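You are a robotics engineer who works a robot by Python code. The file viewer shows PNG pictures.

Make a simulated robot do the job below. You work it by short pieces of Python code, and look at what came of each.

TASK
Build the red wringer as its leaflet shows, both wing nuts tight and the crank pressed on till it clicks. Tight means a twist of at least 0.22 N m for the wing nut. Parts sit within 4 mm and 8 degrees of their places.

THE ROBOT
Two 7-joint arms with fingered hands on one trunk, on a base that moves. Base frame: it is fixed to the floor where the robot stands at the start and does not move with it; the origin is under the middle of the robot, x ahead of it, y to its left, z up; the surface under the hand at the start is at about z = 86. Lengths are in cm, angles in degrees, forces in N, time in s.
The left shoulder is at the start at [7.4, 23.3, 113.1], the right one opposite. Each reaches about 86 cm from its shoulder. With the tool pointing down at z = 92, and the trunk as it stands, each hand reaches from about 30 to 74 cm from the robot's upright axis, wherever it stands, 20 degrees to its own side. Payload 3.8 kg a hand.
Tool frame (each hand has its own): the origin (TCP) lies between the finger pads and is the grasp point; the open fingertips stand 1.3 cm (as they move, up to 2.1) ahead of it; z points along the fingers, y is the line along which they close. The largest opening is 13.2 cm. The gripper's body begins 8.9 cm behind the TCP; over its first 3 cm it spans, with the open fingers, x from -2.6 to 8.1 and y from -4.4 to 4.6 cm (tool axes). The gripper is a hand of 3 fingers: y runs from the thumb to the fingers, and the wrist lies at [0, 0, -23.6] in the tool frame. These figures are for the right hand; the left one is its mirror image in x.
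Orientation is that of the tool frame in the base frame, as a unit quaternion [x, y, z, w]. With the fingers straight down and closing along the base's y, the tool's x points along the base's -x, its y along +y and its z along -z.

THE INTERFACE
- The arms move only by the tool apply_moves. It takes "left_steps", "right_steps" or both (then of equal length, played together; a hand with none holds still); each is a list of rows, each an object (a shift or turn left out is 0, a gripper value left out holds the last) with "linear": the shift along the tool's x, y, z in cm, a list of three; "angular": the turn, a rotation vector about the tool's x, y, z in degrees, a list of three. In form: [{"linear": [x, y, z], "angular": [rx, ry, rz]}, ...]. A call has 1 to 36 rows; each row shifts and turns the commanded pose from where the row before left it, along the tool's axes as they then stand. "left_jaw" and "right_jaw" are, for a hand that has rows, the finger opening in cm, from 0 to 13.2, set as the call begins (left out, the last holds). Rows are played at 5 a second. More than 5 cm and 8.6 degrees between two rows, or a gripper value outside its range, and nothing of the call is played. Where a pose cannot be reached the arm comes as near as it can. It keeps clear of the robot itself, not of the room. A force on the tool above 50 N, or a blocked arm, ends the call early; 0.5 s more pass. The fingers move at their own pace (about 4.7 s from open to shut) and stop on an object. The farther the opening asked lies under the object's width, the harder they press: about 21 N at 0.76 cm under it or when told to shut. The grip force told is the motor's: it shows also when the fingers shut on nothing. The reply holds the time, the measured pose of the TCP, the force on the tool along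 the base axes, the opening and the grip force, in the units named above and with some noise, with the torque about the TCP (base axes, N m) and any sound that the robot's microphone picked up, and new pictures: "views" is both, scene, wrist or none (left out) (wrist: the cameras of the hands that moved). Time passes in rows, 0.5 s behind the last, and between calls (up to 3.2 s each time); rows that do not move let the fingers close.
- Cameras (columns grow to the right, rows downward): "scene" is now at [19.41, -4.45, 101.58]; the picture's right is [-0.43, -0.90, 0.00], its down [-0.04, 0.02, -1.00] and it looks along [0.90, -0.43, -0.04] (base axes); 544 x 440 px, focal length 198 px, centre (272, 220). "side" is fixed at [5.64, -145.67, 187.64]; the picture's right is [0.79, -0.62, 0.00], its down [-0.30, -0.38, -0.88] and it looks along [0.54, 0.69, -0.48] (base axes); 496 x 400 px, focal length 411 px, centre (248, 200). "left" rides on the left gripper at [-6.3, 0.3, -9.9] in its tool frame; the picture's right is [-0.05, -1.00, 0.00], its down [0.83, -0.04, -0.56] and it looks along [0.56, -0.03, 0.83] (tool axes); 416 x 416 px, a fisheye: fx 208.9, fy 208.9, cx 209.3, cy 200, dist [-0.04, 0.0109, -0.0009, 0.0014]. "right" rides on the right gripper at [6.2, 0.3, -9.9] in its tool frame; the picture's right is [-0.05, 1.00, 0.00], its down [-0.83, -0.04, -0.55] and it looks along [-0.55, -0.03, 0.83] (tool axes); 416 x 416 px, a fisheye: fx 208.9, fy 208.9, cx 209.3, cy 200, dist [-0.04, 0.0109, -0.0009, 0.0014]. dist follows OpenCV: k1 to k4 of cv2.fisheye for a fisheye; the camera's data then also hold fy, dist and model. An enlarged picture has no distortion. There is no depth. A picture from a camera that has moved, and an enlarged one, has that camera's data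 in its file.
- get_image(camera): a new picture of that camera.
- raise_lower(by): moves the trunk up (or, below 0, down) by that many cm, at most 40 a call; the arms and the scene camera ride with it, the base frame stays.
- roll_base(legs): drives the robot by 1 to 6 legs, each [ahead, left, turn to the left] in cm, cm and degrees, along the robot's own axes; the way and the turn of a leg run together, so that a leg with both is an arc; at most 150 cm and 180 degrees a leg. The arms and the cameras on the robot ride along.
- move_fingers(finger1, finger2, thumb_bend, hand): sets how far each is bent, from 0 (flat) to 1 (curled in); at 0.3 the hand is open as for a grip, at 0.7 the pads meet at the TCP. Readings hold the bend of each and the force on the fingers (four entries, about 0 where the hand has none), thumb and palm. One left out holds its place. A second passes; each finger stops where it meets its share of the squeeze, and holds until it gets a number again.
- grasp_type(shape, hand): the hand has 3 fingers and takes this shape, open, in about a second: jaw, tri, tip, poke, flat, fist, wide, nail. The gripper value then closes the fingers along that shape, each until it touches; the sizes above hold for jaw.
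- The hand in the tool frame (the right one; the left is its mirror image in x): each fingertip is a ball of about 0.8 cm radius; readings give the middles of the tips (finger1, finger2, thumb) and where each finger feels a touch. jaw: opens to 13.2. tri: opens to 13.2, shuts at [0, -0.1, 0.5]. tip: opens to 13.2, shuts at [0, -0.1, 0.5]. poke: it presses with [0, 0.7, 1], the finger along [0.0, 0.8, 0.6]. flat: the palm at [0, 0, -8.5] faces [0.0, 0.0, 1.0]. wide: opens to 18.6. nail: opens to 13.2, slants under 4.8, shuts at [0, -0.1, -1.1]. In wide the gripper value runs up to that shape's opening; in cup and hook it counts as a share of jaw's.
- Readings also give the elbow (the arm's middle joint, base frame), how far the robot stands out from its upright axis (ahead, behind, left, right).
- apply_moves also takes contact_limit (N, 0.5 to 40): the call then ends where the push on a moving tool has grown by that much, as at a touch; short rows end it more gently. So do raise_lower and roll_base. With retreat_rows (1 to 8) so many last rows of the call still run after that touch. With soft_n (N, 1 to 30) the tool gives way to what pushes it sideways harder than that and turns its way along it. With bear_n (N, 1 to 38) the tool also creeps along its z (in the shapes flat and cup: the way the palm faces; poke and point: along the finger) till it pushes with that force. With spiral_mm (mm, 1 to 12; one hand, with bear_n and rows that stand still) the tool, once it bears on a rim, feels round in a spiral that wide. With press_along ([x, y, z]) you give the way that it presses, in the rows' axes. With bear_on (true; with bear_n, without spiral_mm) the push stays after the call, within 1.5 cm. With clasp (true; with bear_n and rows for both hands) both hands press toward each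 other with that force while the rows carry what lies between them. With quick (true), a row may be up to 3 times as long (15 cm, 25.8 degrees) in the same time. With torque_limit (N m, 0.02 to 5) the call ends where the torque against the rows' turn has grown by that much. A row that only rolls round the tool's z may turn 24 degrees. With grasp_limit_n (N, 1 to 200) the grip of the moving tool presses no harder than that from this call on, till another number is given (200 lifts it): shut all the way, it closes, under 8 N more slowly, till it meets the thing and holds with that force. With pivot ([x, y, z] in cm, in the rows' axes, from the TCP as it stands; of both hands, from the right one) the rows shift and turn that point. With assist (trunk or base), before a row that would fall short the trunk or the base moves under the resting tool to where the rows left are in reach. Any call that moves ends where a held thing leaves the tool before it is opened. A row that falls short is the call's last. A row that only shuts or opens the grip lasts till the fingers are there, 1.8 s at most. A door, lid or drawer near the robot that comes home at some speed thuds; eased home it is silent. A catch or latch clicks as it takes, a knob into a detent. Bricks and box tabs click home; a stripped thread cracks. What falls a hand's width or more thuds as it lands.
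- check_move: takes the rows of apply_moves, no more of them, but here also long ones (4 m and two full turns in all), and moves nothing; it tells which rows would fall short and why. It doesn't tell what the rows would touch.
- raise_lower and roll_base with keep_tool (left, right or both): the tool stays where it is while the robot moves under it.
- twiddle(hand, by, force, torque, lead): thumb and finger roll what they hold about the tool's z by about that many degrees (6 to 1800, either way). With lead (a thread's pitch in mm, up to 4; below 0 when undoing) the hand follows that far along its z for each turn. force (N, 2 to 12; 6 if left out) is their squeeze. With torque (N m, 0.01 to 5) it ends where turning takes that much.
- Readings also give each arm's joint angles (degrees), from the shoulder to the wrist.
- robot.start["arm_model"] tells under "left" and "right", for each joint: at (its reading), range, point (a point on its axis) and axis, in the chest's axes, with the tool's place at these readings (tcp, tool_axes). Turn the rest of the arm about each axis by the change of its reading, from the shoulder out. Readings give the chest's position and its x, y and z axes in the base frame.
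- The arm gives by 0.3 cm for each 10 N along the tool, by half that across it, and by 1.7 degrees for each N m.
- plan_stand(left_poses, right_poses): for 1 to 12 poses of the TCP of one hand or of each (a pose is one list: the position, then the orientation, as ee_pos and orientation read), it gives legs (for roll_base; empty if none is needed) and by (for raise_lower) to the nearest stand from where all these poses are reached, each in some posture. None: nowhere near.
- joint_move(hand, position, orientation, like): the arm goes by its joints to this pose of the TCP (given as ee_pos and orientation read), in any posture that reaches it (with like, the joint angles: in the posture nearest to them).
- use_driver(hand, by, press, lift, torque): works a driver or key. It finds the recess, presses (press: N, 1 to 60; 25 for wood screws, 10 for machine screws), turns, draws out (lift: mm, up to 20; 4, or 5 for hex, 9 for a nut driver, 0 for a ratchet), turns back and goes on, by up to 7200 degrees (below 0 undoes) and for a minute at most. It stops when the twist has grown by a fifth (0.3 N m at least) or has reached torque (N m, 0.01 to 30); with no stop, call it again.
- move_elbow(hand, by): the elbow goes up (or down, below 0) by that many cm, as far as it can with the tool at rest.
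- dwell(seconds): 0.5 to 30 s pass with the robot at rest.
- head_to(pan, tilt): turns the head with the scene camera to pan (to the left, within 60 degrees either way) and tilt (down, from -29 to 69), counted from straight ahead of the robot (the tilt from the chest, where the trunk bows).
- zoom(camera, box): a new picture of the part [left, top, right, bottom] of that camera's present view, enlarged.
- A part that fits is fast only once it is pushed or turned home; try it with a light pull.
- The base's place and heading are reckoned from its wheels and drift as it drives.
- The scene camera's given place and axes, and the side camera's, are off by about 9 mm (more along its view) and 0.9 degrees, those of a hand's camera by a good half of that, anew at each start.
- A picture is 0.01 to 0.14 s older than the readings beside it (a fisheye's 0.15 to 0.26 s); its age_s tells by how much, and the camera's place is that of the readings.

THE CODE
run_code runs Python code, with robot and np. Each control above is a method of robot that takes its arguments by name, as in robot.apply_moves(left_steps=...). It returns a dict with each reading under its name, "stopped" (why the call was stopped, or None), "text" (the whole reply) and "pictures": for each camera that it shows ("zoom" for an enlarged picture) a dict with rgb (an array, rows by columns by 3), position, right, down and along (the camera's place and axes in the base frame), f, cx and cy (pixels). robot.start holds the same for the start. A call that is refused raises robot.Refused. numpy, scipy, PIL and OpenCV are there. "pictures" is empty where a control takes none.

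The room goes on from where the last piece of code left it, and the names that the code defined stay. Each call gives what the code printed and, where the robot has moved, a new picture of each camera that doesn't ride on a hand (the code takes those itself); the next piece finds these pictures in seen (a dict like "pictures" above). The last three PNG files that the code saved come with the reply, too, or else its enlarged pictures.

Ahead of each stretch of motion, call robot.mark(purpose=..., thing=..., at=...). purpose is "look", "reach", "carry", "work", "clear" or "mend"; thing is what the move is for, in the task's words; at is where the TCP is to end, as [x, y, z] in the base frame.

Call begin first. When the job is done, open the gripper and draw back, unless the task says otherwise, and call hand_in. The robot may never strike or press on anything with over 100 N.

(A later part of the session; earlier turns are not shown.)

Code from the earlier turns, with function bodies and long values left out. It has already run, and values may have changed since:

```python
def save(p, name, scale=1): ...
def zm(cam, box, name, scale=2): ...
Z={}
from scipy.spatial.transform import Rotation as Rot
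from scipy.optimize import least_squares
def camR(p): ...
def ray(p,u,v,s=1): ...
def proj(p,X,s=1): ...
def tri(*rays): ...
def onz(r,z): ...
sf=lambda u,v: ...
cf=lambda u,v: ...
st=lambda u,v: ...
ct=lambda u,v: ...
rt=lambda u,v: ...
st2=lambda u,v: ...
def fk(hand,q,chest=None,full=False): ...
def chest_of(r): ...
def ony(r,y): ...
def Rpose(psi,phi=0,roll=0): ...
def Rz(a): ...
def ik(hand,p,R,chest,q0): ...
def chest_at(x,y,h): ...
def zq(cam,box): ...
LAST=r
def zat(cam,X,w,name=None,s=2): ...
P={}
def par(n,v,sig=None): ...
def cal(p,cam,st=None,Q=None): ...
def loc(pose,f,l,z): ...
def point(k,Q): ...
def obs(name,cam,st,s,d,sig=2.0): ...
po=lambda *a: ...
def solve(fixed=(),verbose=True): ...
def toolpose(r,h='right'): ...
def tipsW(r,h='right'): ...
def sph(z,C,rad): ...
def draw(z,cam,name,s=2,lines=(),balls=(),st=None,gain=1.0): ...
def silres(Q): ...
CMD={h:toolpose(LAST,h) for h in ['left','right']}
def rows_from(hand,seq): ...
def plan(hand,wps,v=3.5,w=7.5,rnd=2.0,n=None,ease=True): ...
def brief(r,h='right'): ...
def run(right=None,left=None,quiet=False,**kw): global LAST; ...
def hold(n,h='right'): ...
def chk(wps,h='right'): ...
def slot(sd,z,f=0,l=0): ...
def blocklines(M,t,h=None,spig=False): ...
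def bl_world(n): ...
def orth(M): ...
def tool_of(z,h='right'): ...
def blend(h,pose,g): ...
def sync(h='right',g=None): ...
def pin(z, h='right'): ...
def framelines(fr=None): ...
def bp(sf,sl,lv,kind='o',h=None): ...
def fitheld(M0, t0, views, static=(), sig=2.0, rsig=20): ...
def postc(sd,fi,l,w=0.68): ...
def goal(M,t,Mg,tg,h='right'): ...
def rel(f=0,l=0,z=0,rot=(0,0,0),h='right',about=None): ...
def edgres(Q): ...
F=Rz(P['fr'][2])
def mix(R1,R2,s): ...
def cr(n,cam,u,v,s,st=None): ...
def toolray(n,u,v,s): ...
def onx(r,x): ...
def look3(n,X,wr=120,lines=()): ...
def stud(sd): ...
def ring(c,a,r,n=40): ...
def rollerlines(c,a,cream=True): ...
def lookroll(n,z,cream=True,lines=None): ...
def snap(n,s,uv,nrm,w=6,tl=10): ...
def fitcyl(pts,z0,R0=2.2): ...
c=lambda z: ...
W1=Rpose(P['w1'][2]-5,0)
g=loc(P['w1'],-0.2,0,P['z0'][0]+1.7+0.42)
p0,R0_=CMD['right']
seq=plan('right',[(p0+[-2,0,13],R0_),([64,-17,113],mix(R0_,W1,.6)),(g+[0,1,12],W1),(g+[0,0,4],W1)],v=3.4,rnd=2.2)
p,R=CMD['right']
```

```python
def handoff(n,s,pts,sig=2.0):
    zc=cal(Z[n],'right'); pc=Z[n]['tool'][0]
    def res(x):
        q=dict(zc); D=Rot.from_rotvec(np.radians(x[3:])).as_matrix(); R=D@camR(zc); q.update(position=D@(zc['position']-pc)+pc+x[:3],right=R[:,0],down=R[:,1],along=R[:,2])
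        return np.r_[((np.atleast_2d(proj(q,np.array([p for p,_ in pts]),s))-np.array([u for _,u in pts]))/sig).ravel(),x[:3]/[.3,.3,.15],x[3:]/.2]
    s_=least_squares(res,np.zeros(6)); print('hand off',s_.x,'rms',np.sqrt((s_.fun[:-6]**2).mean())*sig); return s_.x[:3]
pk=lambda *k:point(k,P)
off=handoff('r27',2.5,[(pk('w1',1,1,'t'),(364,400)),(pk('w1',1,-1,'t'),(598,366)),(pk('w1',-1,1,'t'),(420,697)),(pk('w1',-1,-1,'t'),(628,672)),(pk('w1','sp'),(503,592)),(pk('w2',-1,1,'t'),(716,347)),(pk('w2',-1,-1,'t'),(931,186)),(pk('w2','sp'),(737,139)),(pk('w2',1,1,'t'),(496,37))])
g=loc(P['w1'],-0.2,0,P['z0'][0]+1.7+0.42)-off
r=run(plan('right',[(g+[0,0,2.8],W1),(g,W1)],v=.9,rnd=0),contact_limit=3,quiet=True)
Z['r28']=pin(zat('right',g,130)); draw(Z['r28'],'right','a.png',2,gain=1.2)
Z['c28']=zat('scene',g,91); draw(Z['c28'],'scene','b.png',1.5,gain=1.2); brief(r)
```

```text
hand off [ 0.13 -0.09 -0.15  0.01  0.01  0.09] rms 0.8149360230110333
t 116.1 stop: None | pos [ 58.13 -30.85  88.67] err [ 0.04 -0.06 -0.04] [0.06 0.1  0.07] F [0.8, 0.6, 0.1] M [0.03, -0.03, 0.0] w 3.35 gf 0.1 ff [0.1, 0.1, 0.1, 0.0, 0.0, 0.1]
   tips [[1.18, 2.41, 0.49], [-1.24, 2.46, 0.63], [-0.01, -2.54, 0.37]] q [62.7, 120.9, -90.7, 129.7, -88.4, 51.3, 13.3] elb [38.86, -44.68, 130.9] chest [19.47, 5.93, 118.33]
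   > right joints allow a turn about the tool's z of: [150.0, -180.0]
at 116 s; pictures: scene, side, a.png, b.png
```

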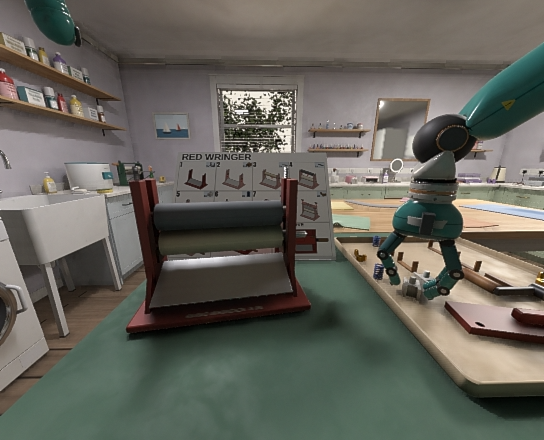

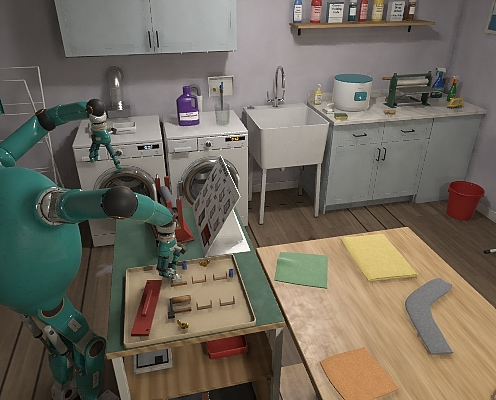

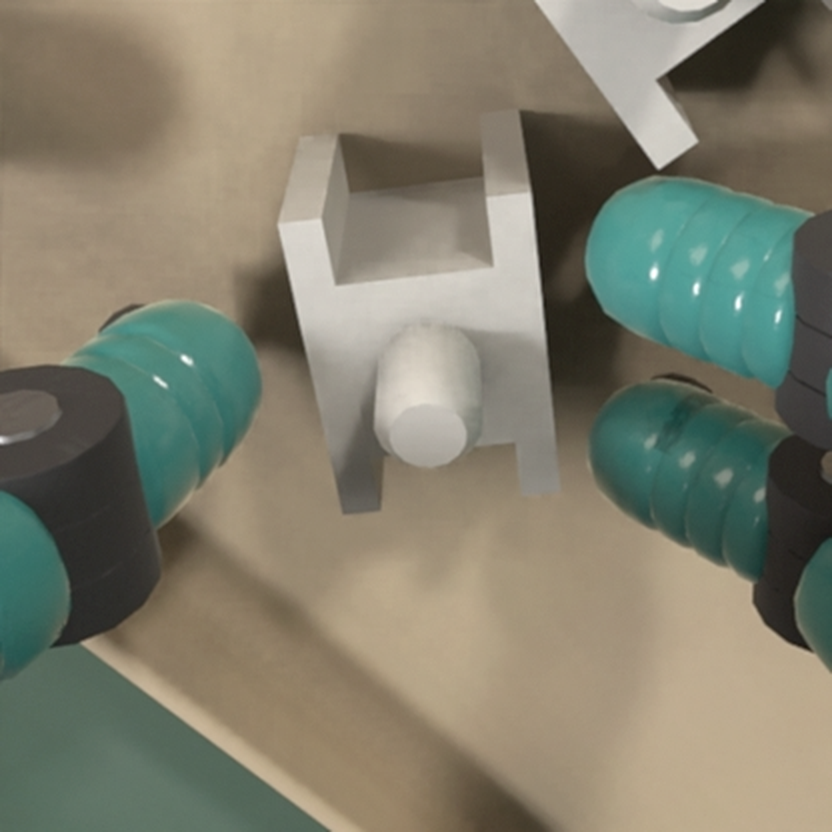

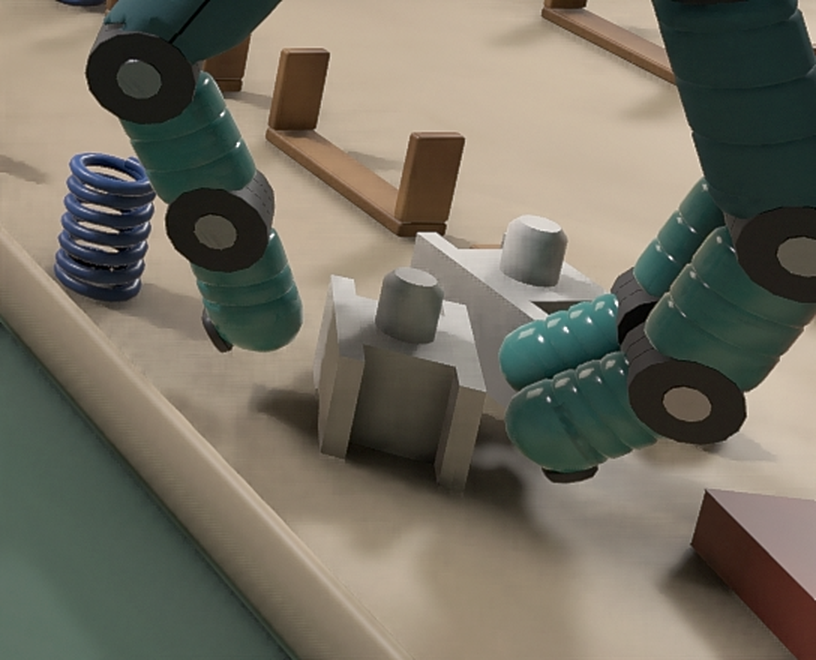

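```python
r=run(hold(1),right_jaw=0,grasp_limit_n=10)
if 1.8<r['right_grip_width']<2.6:
    V=Rpose(P['fr'][2],0); p0,R0_=CMD['right']; tg=slot(1,111.4,f=-.25,l=-.2)
    robot.mark(purpose='carry',thing='first white block',at=[float(v) for v in slot(1,104.2)])
    r=run(plan('right',[(p0+[0,0,9],R0_),([62,-19,111],mix(R0_,V,.5)),(tg+[-2.4,-4.5,2.4],V),(tg,V)],v=3,rnd=2.2)); sync()
```

```text
t 118.2 stop: None | pos [ 58.15 -30.81  88.65] err [ 0.06 -0.02 -0.06] [0.06 0.1  0.07] F [-0.7, 0.0, 1.5] M [0.03, 0.03, 0.01] w 1.95 gf 9.8 ff [4.0, 5.7, 0.1, 0.0, 9.8, 0.1]
   tips [[1.23, 1.67, 0.49], [-1.24, 1.68, 0.48], [0.06, -1.81, 0.39]] q [62.7, 120.9, -90.7, 129.7, -88.5, 51.2, 13.3] elb [38.93, -44.08, 130.91] chest [19.46, 5.94, 118.33]
   > left_mean force: [-0.15, -0.2, 0.01]
   > right_mean force: [0.04, 0.18, 0.22]
   > right_touch: [[1.24, 1.19, 0.49], [-1.18, 1.1, 0.5], [0.03, -1.25, 0.39]]
   > right joints allow a turn about the tool's z of: [150.0, -180.0]
t 122.9 stop: None | pos [ 77.43   9.31 111.27] err [-0.2  -0.03 -0.13] [0.15 0.21 0.11] F [1.0, -0.3, -0.5] M [0.02, -0.01, -0.02] w 1.95 gf 10.2 ff [3.8, 5.8, 0.0, 0.0, 9.7, 0.1]
   tips [[1.17, 1.81, 0.5], [-1.24, 1.68, 0.48], [0.06, -1.81, 0.39]] q [103.0, 48.8, -70.1, 70.3, -79.5, 102.0, -8.9] elb [62.42, -16.15, 128.37] chest [19.36, 5.95, 118.48]
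   > right_touch: [[1.18, 1.13, 0.59], [-1.05, 1.06, 0.52], [-0.03, -1.24, 0.41]]
   > right joints allow a turn about the tool's z of: [180.0, -160.0]
sync [ 77.61   9.33 111.36] meas-cmd [-0.07 -0.05 -0.14] [0.12 0.17 0.12]
at 123 s; pictures: scene, side
```

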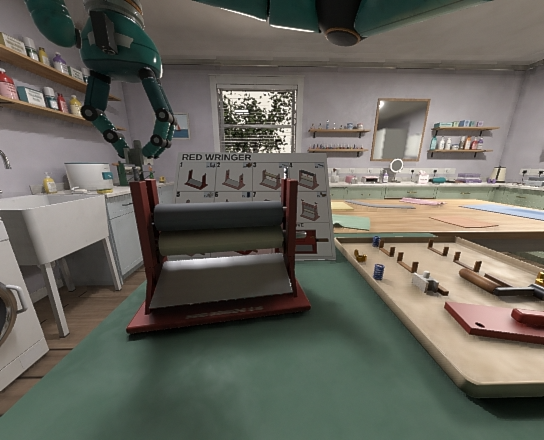

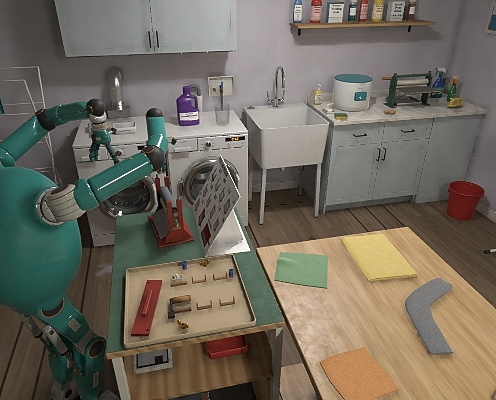

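```python
look3('29',slot(1,108.6),wr=130,lines=framelines())
```

```text
at 123 s; pictures: a.png, b.png, c.png
```

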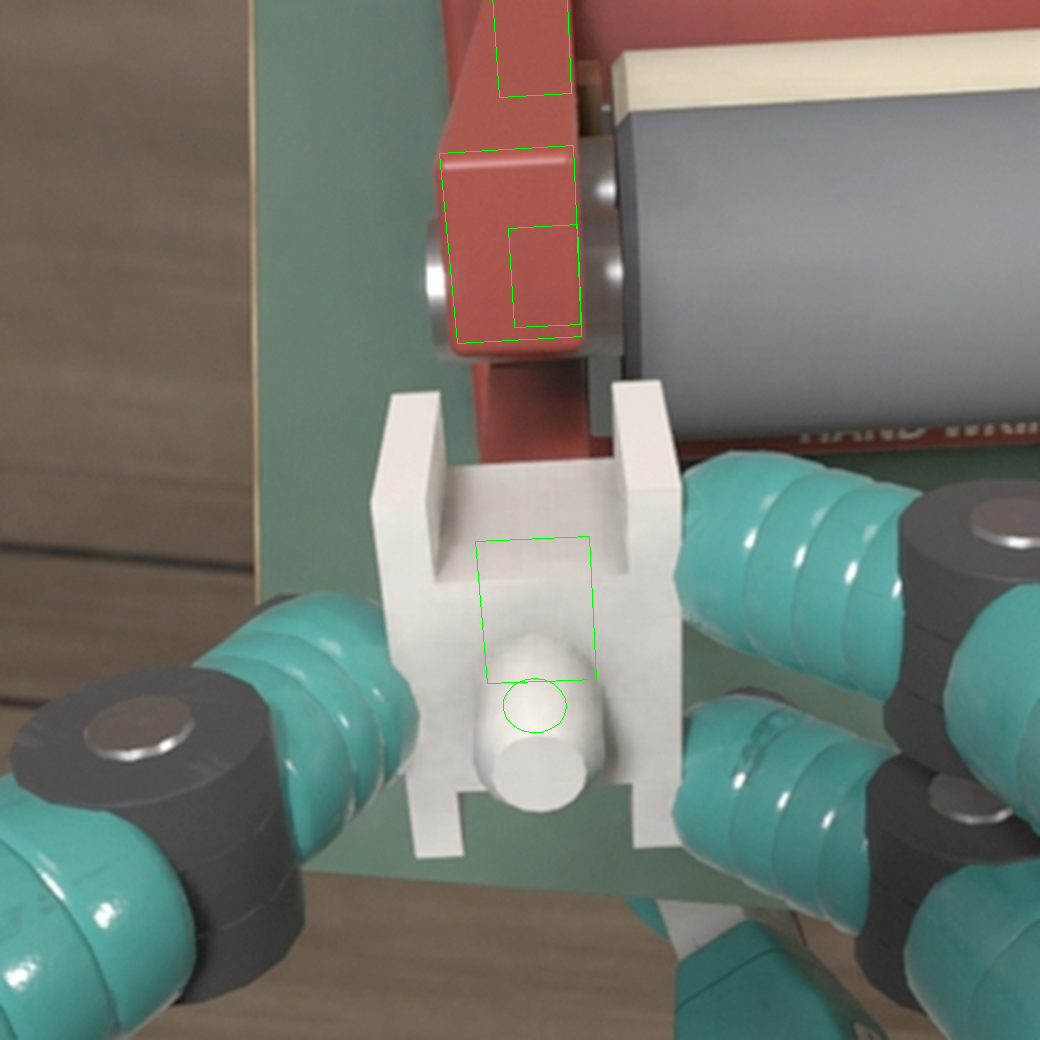

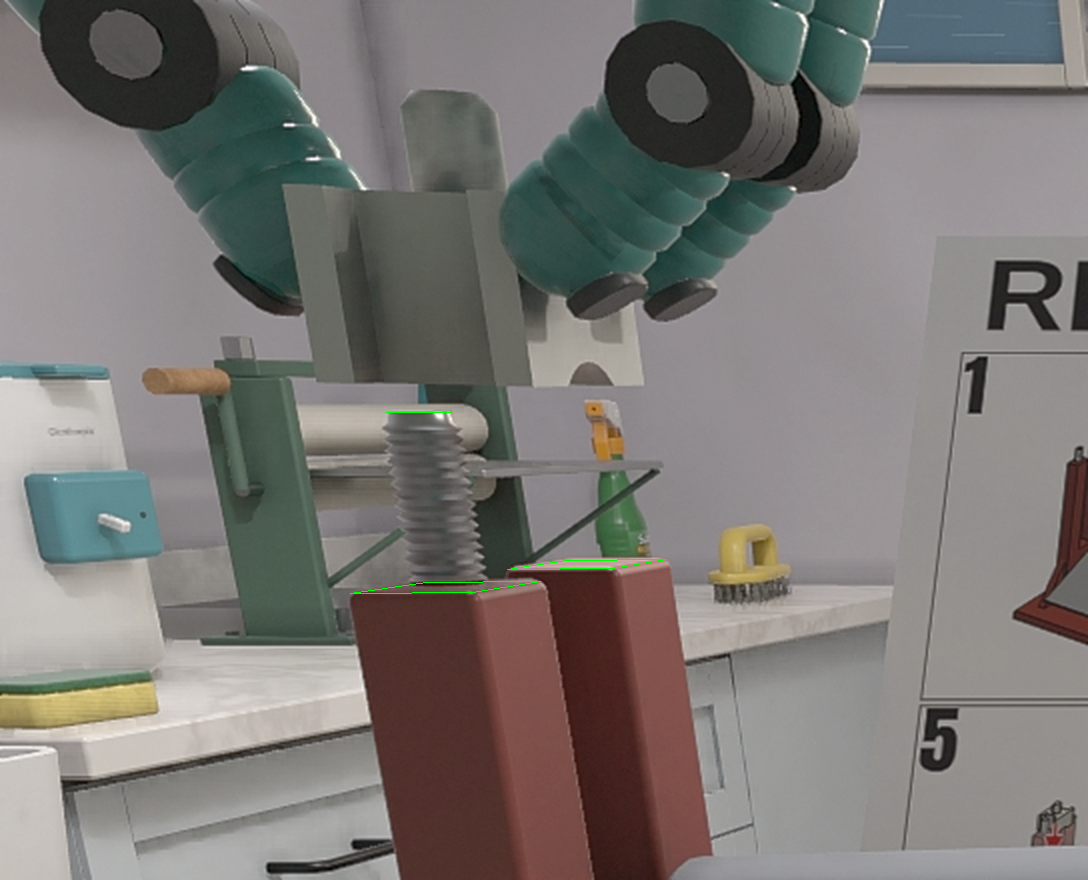

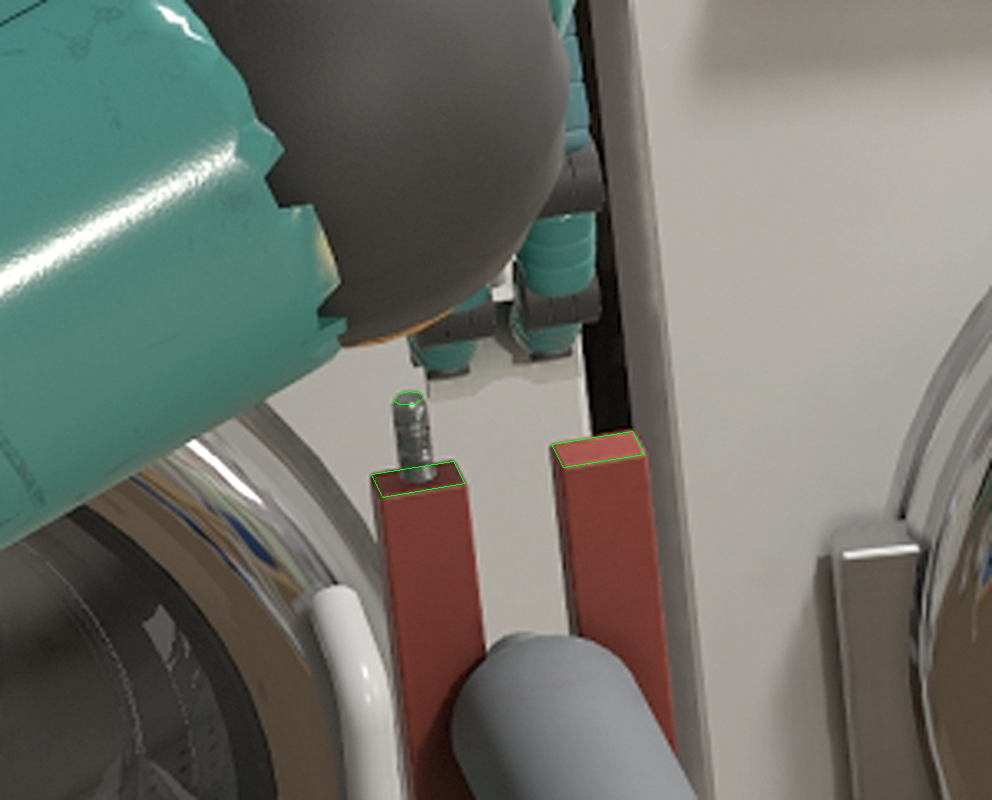

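```python
P['bd']=np.array([1.71,1.16,0.75,1.04]); P['hb']=np.array([2.16])
Vr=('r29','right',2.5,[(bp(1,1,'b'),(391,395)),(bp(1,1,'b','i'),(439,392)),(bp(1,-1,'b','i'),(612,383)),(bp(1,-1,'b'),(660,380)),(bp(1,1,'t'),(372,505)),(bp(1,-1,'t'),(681,488)),(bp(-1,1,'t'),(415,859)),(bp(-1,1,'t','i'),(464,857)),(bp(-1,-1,'t','i'),(634,848)),(bp(-1,-1,'t'),(682,846)),(bp(1,1,'t','c'),(435,582)),(bp(1,-1,'t','c'),(627,572)),(bp(-1,1,'t','c'),(458,792)),(bp(-1,-1,'t','c'),(632,783))])
Vc=('c29','scene',2,[(bp(-1,1,'t'),(282,184)),(bp(-1,1,'b'),(315,381)),(bp(-1,1,'t','i'),(322,185)),(bp(-1,1,'b','i'),(353,382)),(bp(-1,-1,'t','i'),(465,190)),(bp(-1,-1,'b','i'),(494,386)),(bp(-1,-1,'t'),(505,191)),(bp(-1,-1,'b'),(532,387)),(bp(1,-1,'b'),(644,385))])
St=[('r29',2.5,[(postc(1,2,1),(434,162)),(postc(1,2,-1),(577,154)),(postc(1,1,1),(451,356)),(postc(1,1,-1),(583,350))])]
M,t=fitheld(F,slot(1,109.1),[Vr,Vc],St)
M1,t1=fitheld(F,slot(1,109.1),[Vr],St)
M2,t2=fitheld(F,slot(1,109.1),[Vc,('s29','side',2,[(bp(-1,-1,'b'),(430,398)),(bp(1,-1,'b'),(581,375))])],rsig=2)
```

```text
r29 rms 1.8 max 3.4 [-0.61  0.43]
c29 rms 2.1 max 4.2 [ 1.09 -0.28]
r29 static rms 2.7 [ 2.47 -1.25]
offset in frame axes [-0.1  -0.04  0.03] rot [ 1.05 -1.21 -1.1 ] hand off [ 0.06  0.08 -0.18] [-0.85  0.06 -0.51]
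r29 rms 1.2 max 3.6 [0.04 0.16]
r29 static rms 1.0 [-0.01 -0.05]
offset in frame axes [-0.01 -0.16  0.21] rot [ 1.14 -1.51 -0.21] hand off [ 0.09 -0.06 -0.04] [-0.01 -0.01  0.07]
c29 rms 1.6 max 3.1 [-0.17 -0.43]
s29 rms 3.0 max 5.4 [0.14 4.12]
offset in frame axes [-0.07  0.01  0.01] rot [ 0.96 -0.41 -0.07] hand off [0. 0. 0.] [0. 0. 0.]
at 123 s; pictures: none, as the robot has not moved
```

```python
print([Z[n]['age_s'] for n in ['r29','c29','s29']])
Mm=Rot.from_rotvec(F@np.radians([1.05,-1.0,-0.15])).as_matrix()@F; tm=slot(1,109.1,f=-.03,l=0.01)
seq=plan('right',[goal(Mm,tm,F,slot(1,106.98))],v=.6); r=run(seq+seq[-1:],quiet=True)
look3('30',slot(1,107.5),lines=())
```

```text
[0.193, 0.105, 0.105]
at 124 s; pictures: scene, side, a.png, b.png, c.png
```

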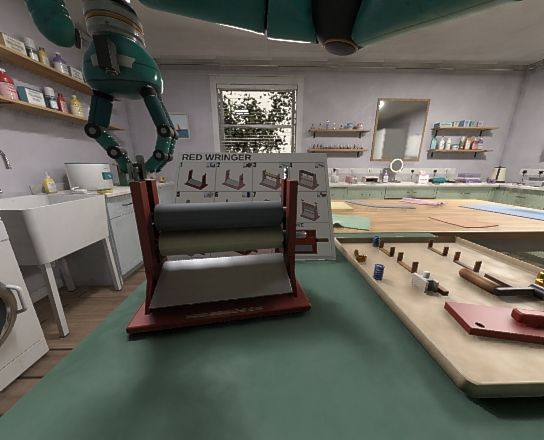

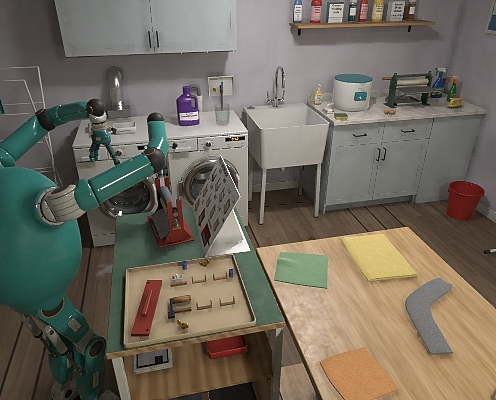

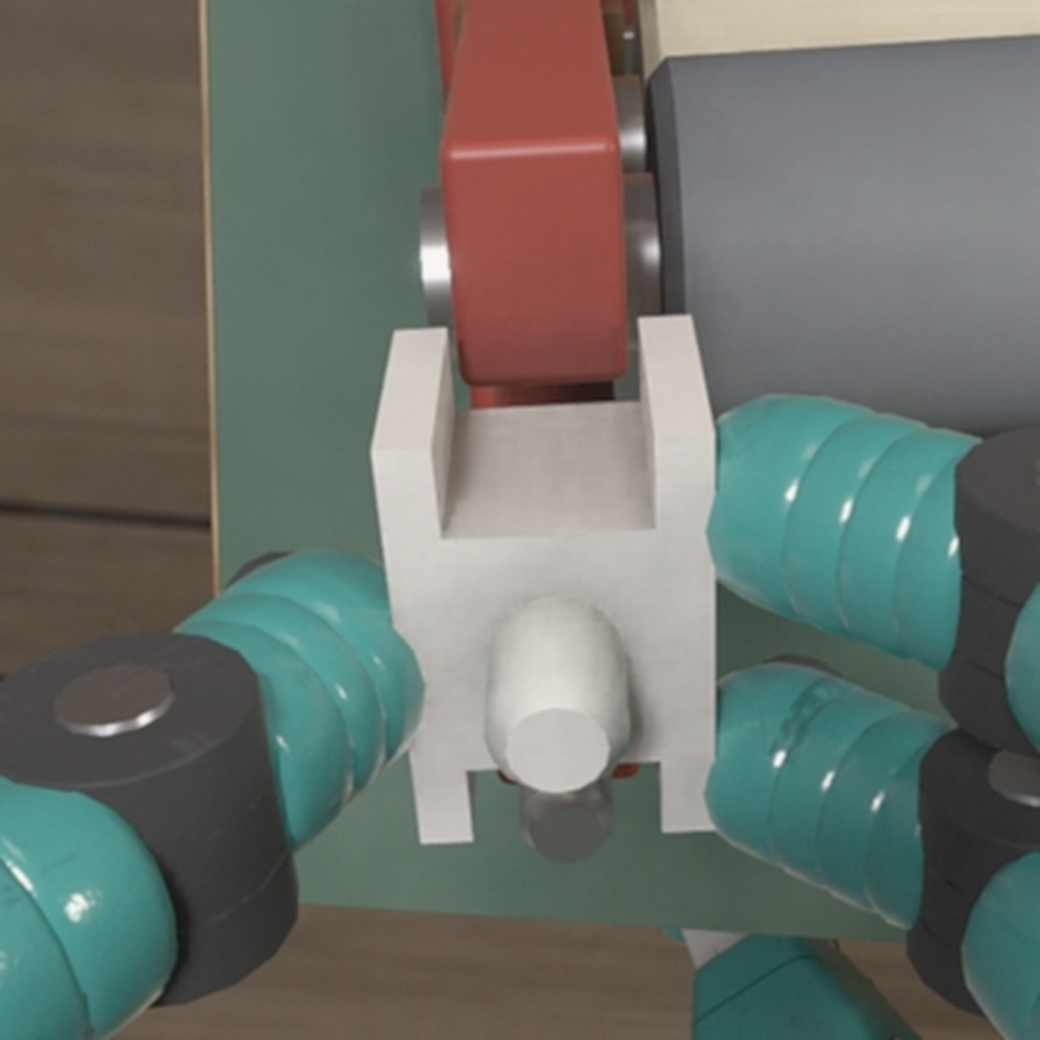

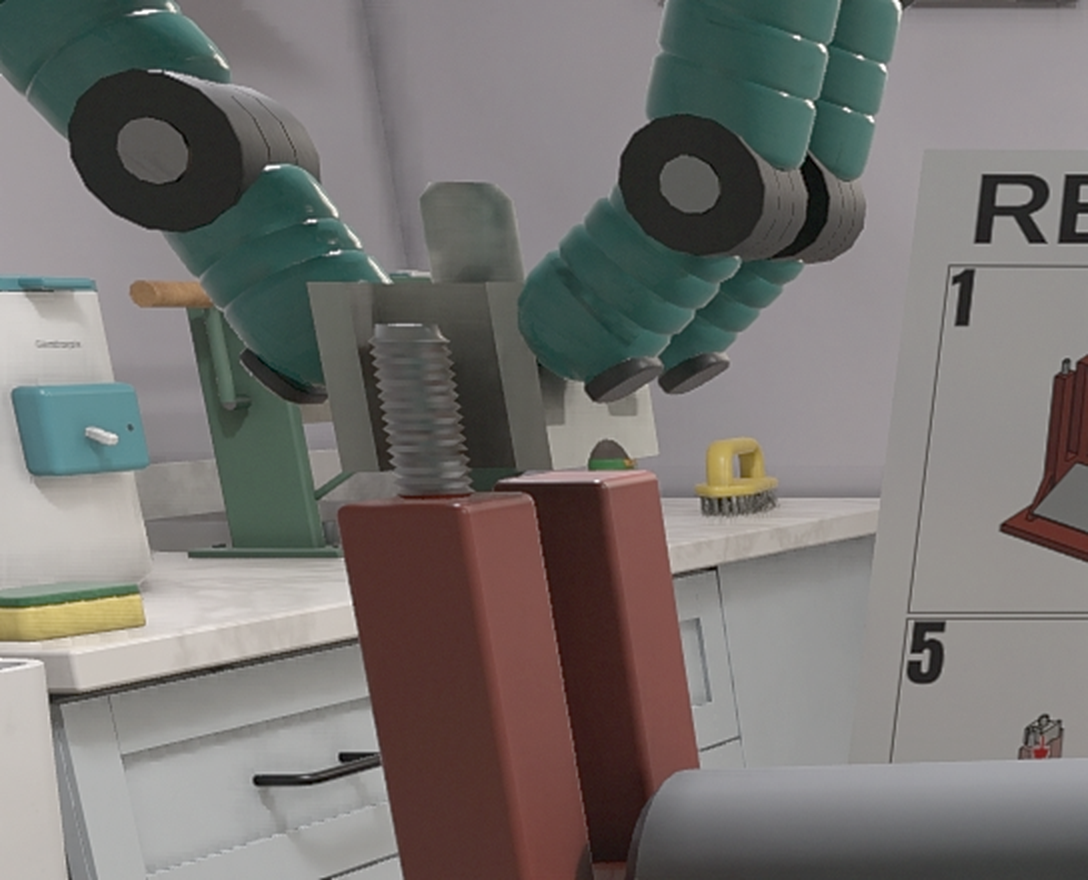

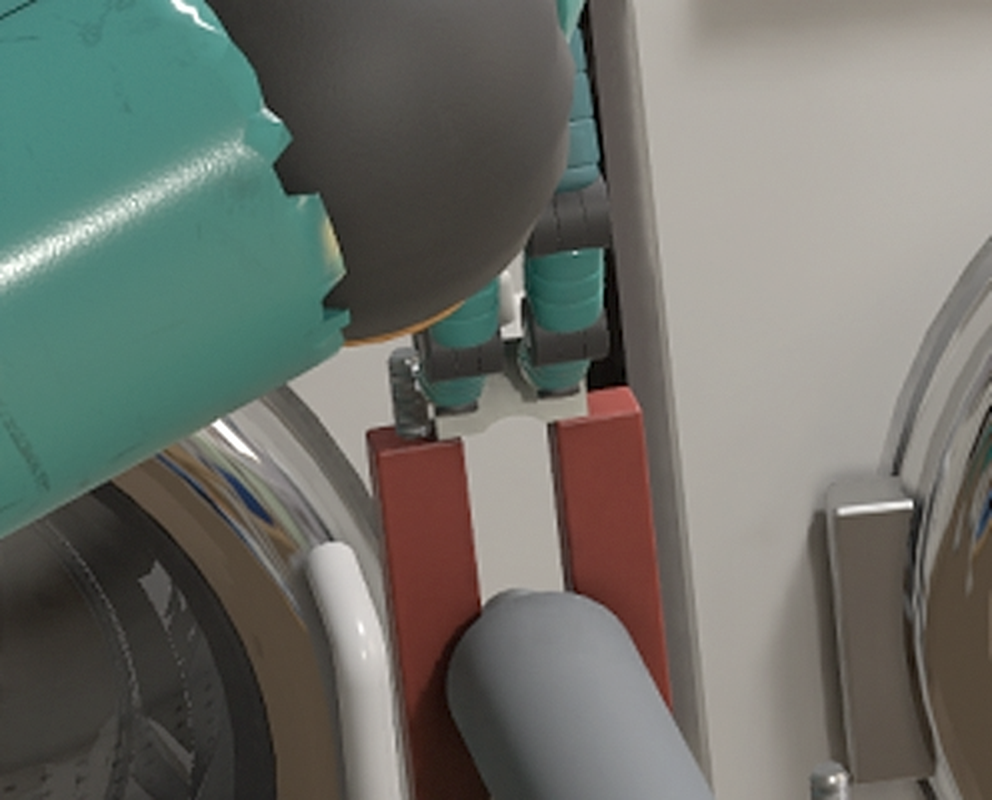

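```python
CL=CMD['right']
seq=[rel(0,0,-z) for z in [.1,.2,.32,.48,.7,1.0]+list(np.arange(1.4,4.2,.45))+[4.4,4.6,4.72]]
r=run(seq,contact_limit=2.8); sync()
if not r['stopped']:
    robot.mark(purpose='clear',thing='first white block',at=[float(v) for v in slot(1,113)])
    r=run(hold(1),right_jaw=3.5,quiet=True)
look3('31',slot(1,103),lines=blocklines(F,slot(1,101.42)))
```

```text
t 127.9 stop: None | pos [ 77.77   9.27 104.48] err [ 0.09 -0.07 -0.05] [-0.18 -0.13 -0.07] F [-0.2, 0.0, -0.6] M [0.01, -0.02, 0.02] w 1.81 gf 10.2 ff [2.9, 6.3, 0.0, 0.0, 9.1, 0.1]
   tips [[1.24, 1.74, 0.48], [-1.15, 1.59, 0.47], [-0.06, -1.84, 0.4]] q [96.9, 48.1, -72.0, 73.4, -82.1, 96.7, -7.9] elb [63.44, -16.13, 124.97] chest [19.36, 5.95, 118.48]
   > right_touch: [[1.25, 1.12, 0.46], [-1.17, 1.11, 0.48], [0.06, -1.25, 0.42]]
   > right joints allow a turn about the tool's z of: [180.0, -160.0]
sync [ 77.68   9.32 104.53] meas-cmd [-0.02 -0.08 -0.02] [-0.1  -0.09 -0.06]
at 129 s; pictures: scene, side, a.png, b.png, c.png
```

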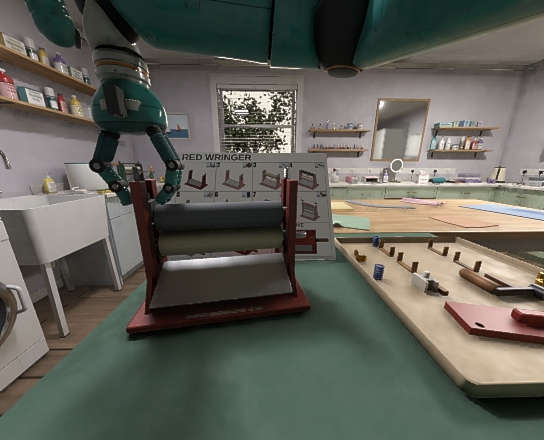

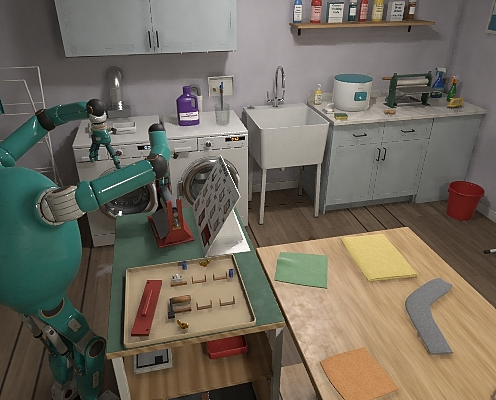

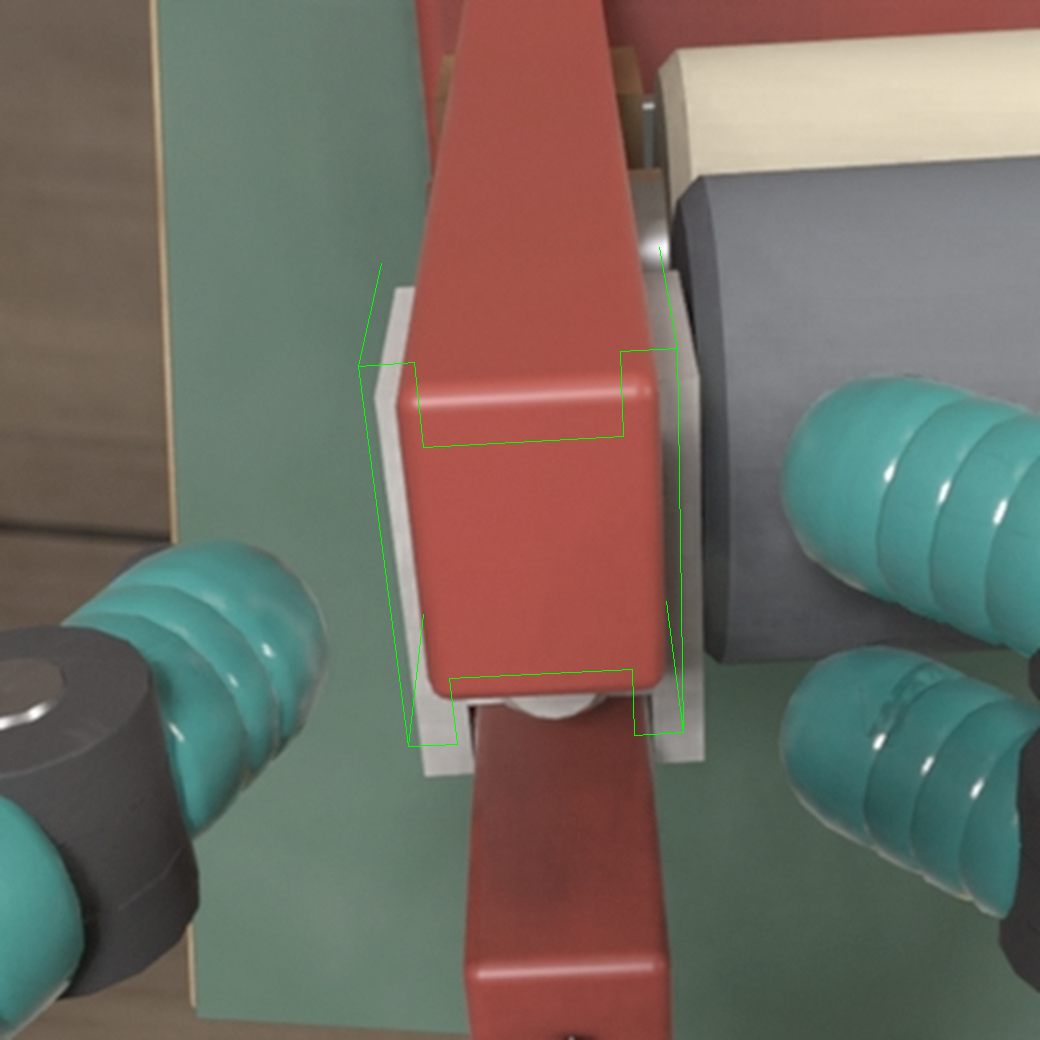

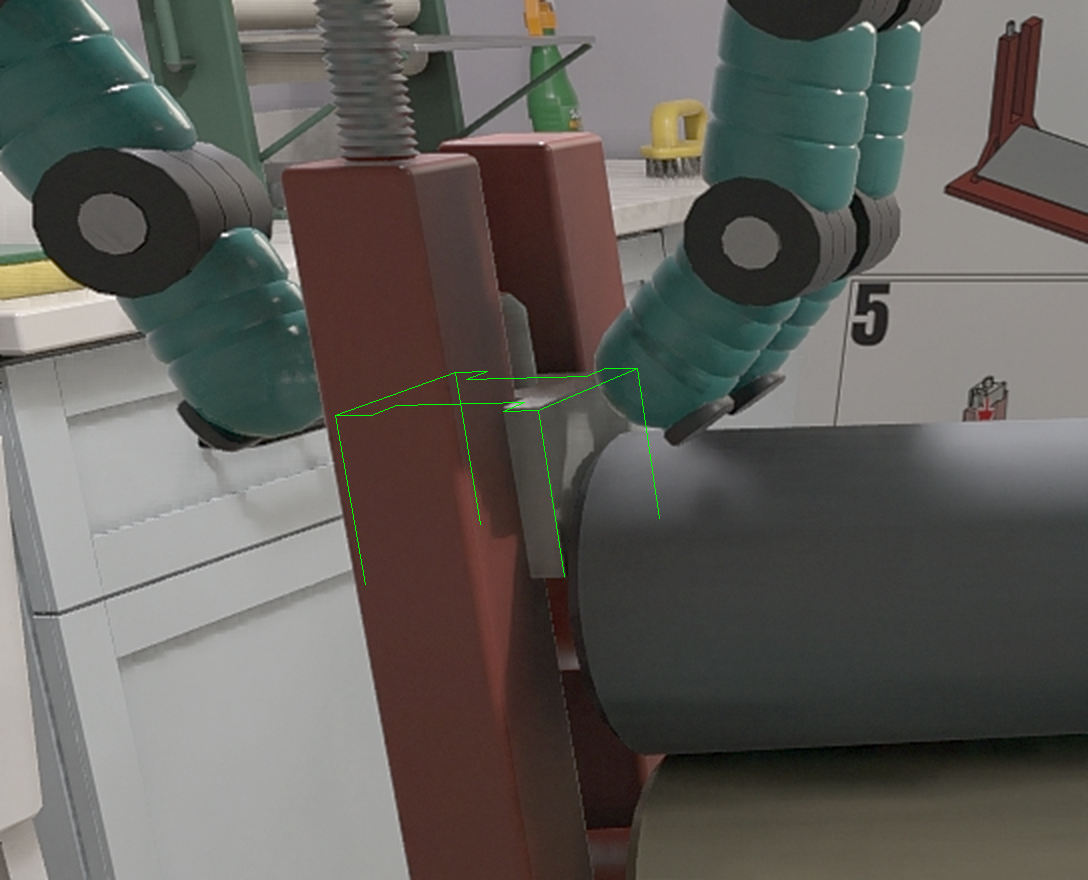

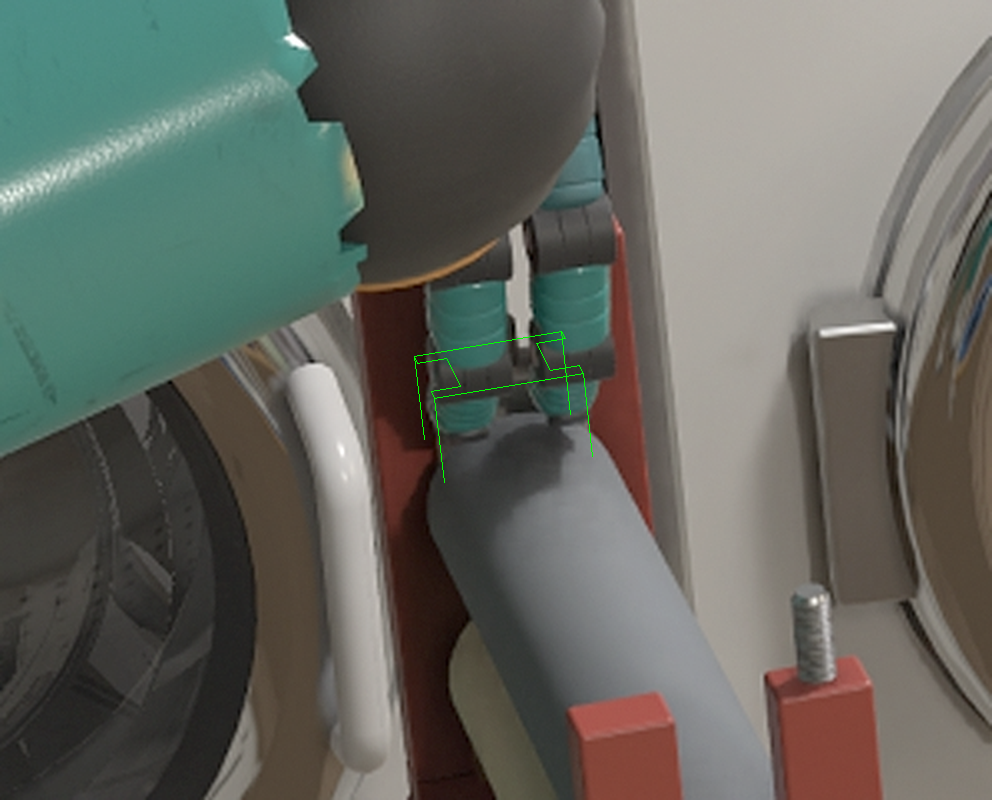

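```python
W2=Rpose(P['w2'][2],0); g=loc(P['w2'],0,0,P['z0'][0]+1.87+0.42); p0,R0_=CMD['right']
robot.mark(purpose='reach',thing='second white block',at=[float(v) for v in g])
seq=plan('right',[(p0+[0,0,9.5],R0_),([64,-13,113],mix(R0_,W2,.6)),(g+[0,1,12],W2),(g+[-.13,.09,3.6],W2)],v=3.4,rnd=1.6)
print(len(seq),[np.round(s[0],1).tolist() for s in seq[:14]])
r=run(seq+seq[-1:],quiet=True); sync()
Z['r32']=pin(zat('right',g,130)); draw(Z['r32'],'right','a.png',2.5,lines=bl_world('w2'),gain=1.2)
Z['c32']=zat('scene',g+[0,0,1],91); draw(Z['c32'],'scene','b.png',2,gain=1.2,lines=bl_world('w2'))
```

```text
23 [[77.7, 9.3, 106.2], [77.7, 9.3, 109.4], [77.6, 9.2, 112.5], [76.6, 7.6, 113.9], [75.0, 4.9, 113.8], [73.3, 2.2, 113.7], [71.6, -0.6, 113.6], [69.9, -3.4, 113.4], [68.2, -6.1, 113.3], [66.5, -8.9, 113.2], [64.9, -11.7, 113.0], [63.7, -14.4, 112.1], [62.9, -17.2, 110.6], [62.2, -20.0, 109.0]]
sync [ 58.28 -35.52  92.32] meas-cmd [ 0.08 -0.08 -0.06] [0.18 0.14 0.15]
at 134 s; pictures: scene, side, a.png, b.png
```

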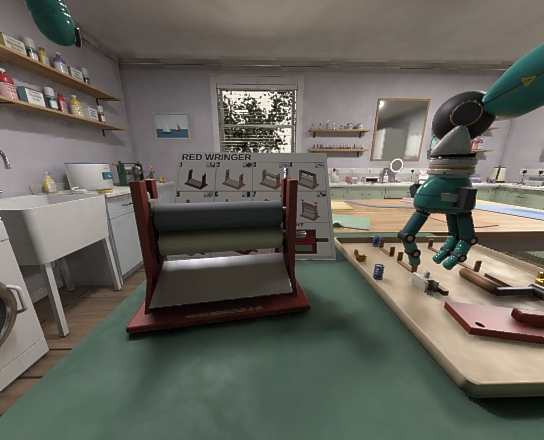

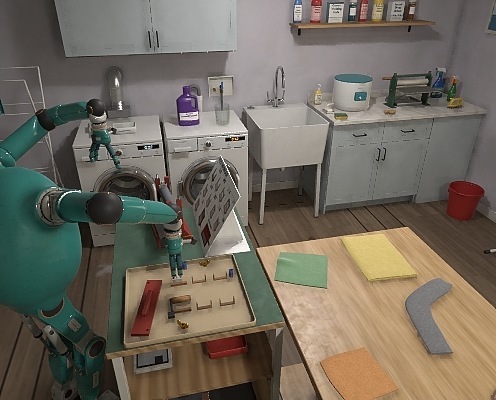

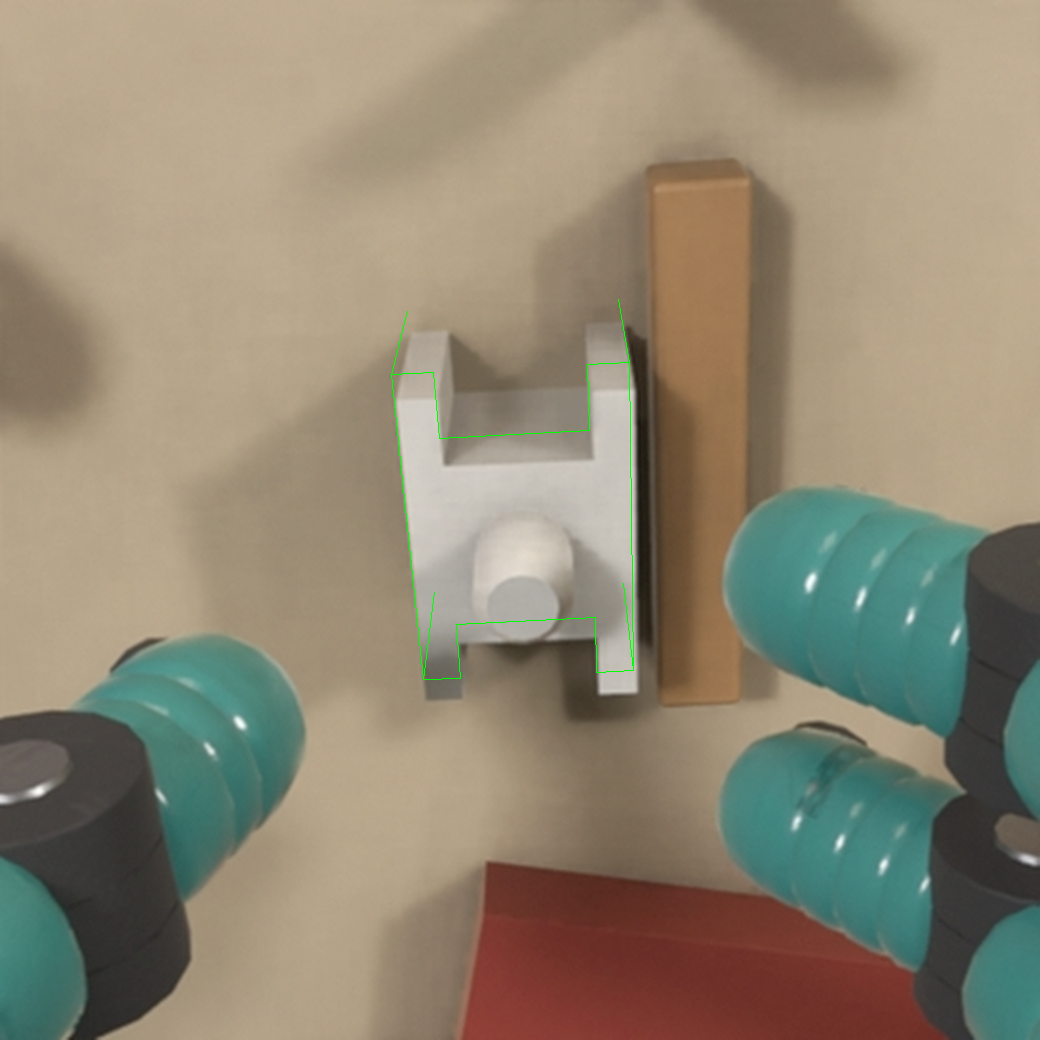

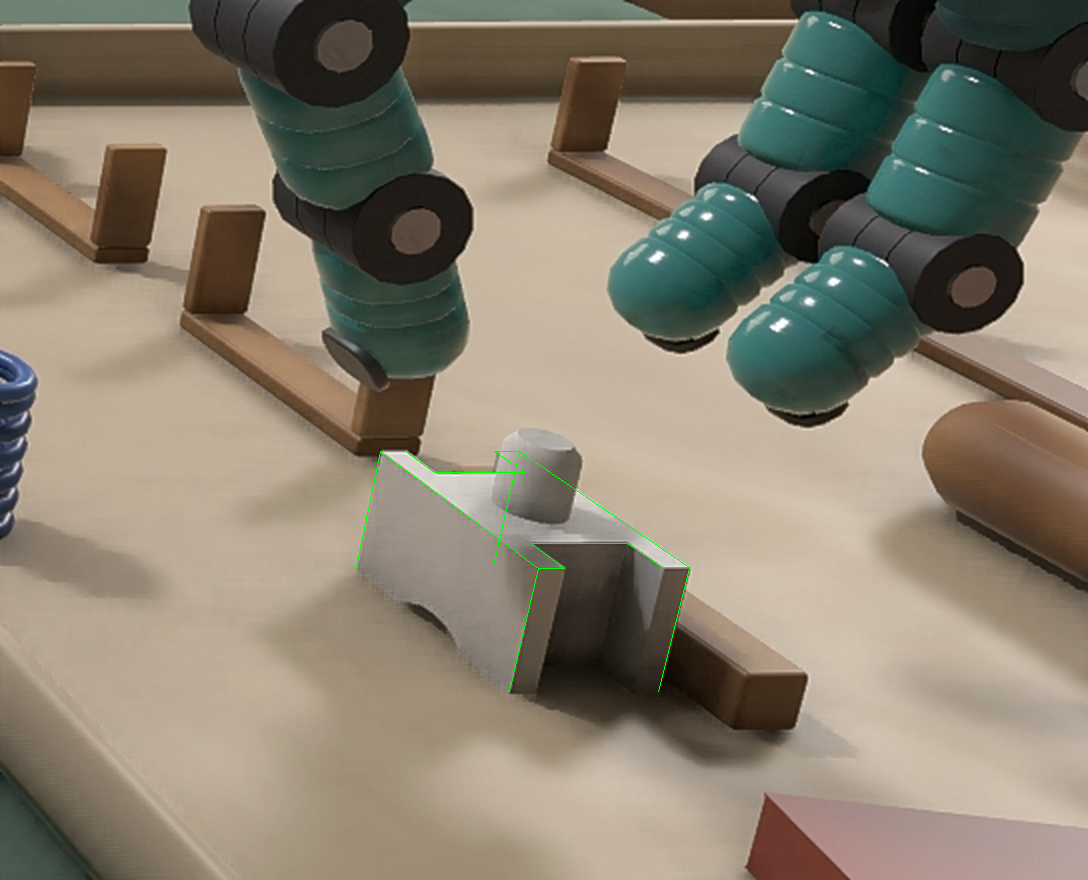

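```python
off=handoff('r32',2.5,[(pk('w2',1,1,'t'),(396,400)),(pk('w2',1,-1,'t'),(635,388)),(pk('w2',-1,1,'t'),(426,700)),(pk('w2',-1,-1,'t'),(638,693)),(pk('w2','sp'),(523,607)),(pk('w2',1,1,'b'),(412,333)),(pk('w2',1,-1,'b'),(623,322)),(P['barFL'],(484,914))])
W2=Rpose(P['w2'][2],0,-2.5); g=loc(P['w2'],0,0,P['z0'][0]+2.32)-off
r=run(plan('right',[(g+[0,0,2.5],W2),(g+[0,0,.3],W2)],v=.8,rnd=0)+[(g+[0,0,.15],W2),(g,W2),(g,W2)],contact_limit=2.5)
Z['r33']=pin(zat('right',g,130)); draw(Z['r33'],'right','a.png',2,gain=1.2)
Z['c33']=zat('scene',g,91); draw(Z['c33'],'scene','b.png',2,gain=1.2)
```

```text
hand off [ 0.22 -0.09 -0.05  0.11  0.1   0.12] rms 1.0161247722820308
t 136.4 stop: None | pos [ 58.22 -35.38  88.77] err [ 0.05  0.12 -0.05] [ 0.07 -0.35  0.18] F [0.8, 0.9, 0.4] M [0.02, 0.0, 0.0] w 3.32 gf 0.1 ff [0.0, 0.1, 0.1, 0.0, 0.1, 0.0]
   tips [[1.11, 2.62, 0.45], [-1.17, 2.48, 0.6], [-0.01, -2.72, 0.5]] q [73.4, 123.6, -102.5, 124.9, -88.2, 54.2, -30.3] elb [37.14, -45.09, 130.52] chest [19.39, 5.96, 118.45]
   > right joints allow a turn about the tool's z of: [200.0, -140.0]
at 136 s; pictures: scene, side, a.png, b.png
```

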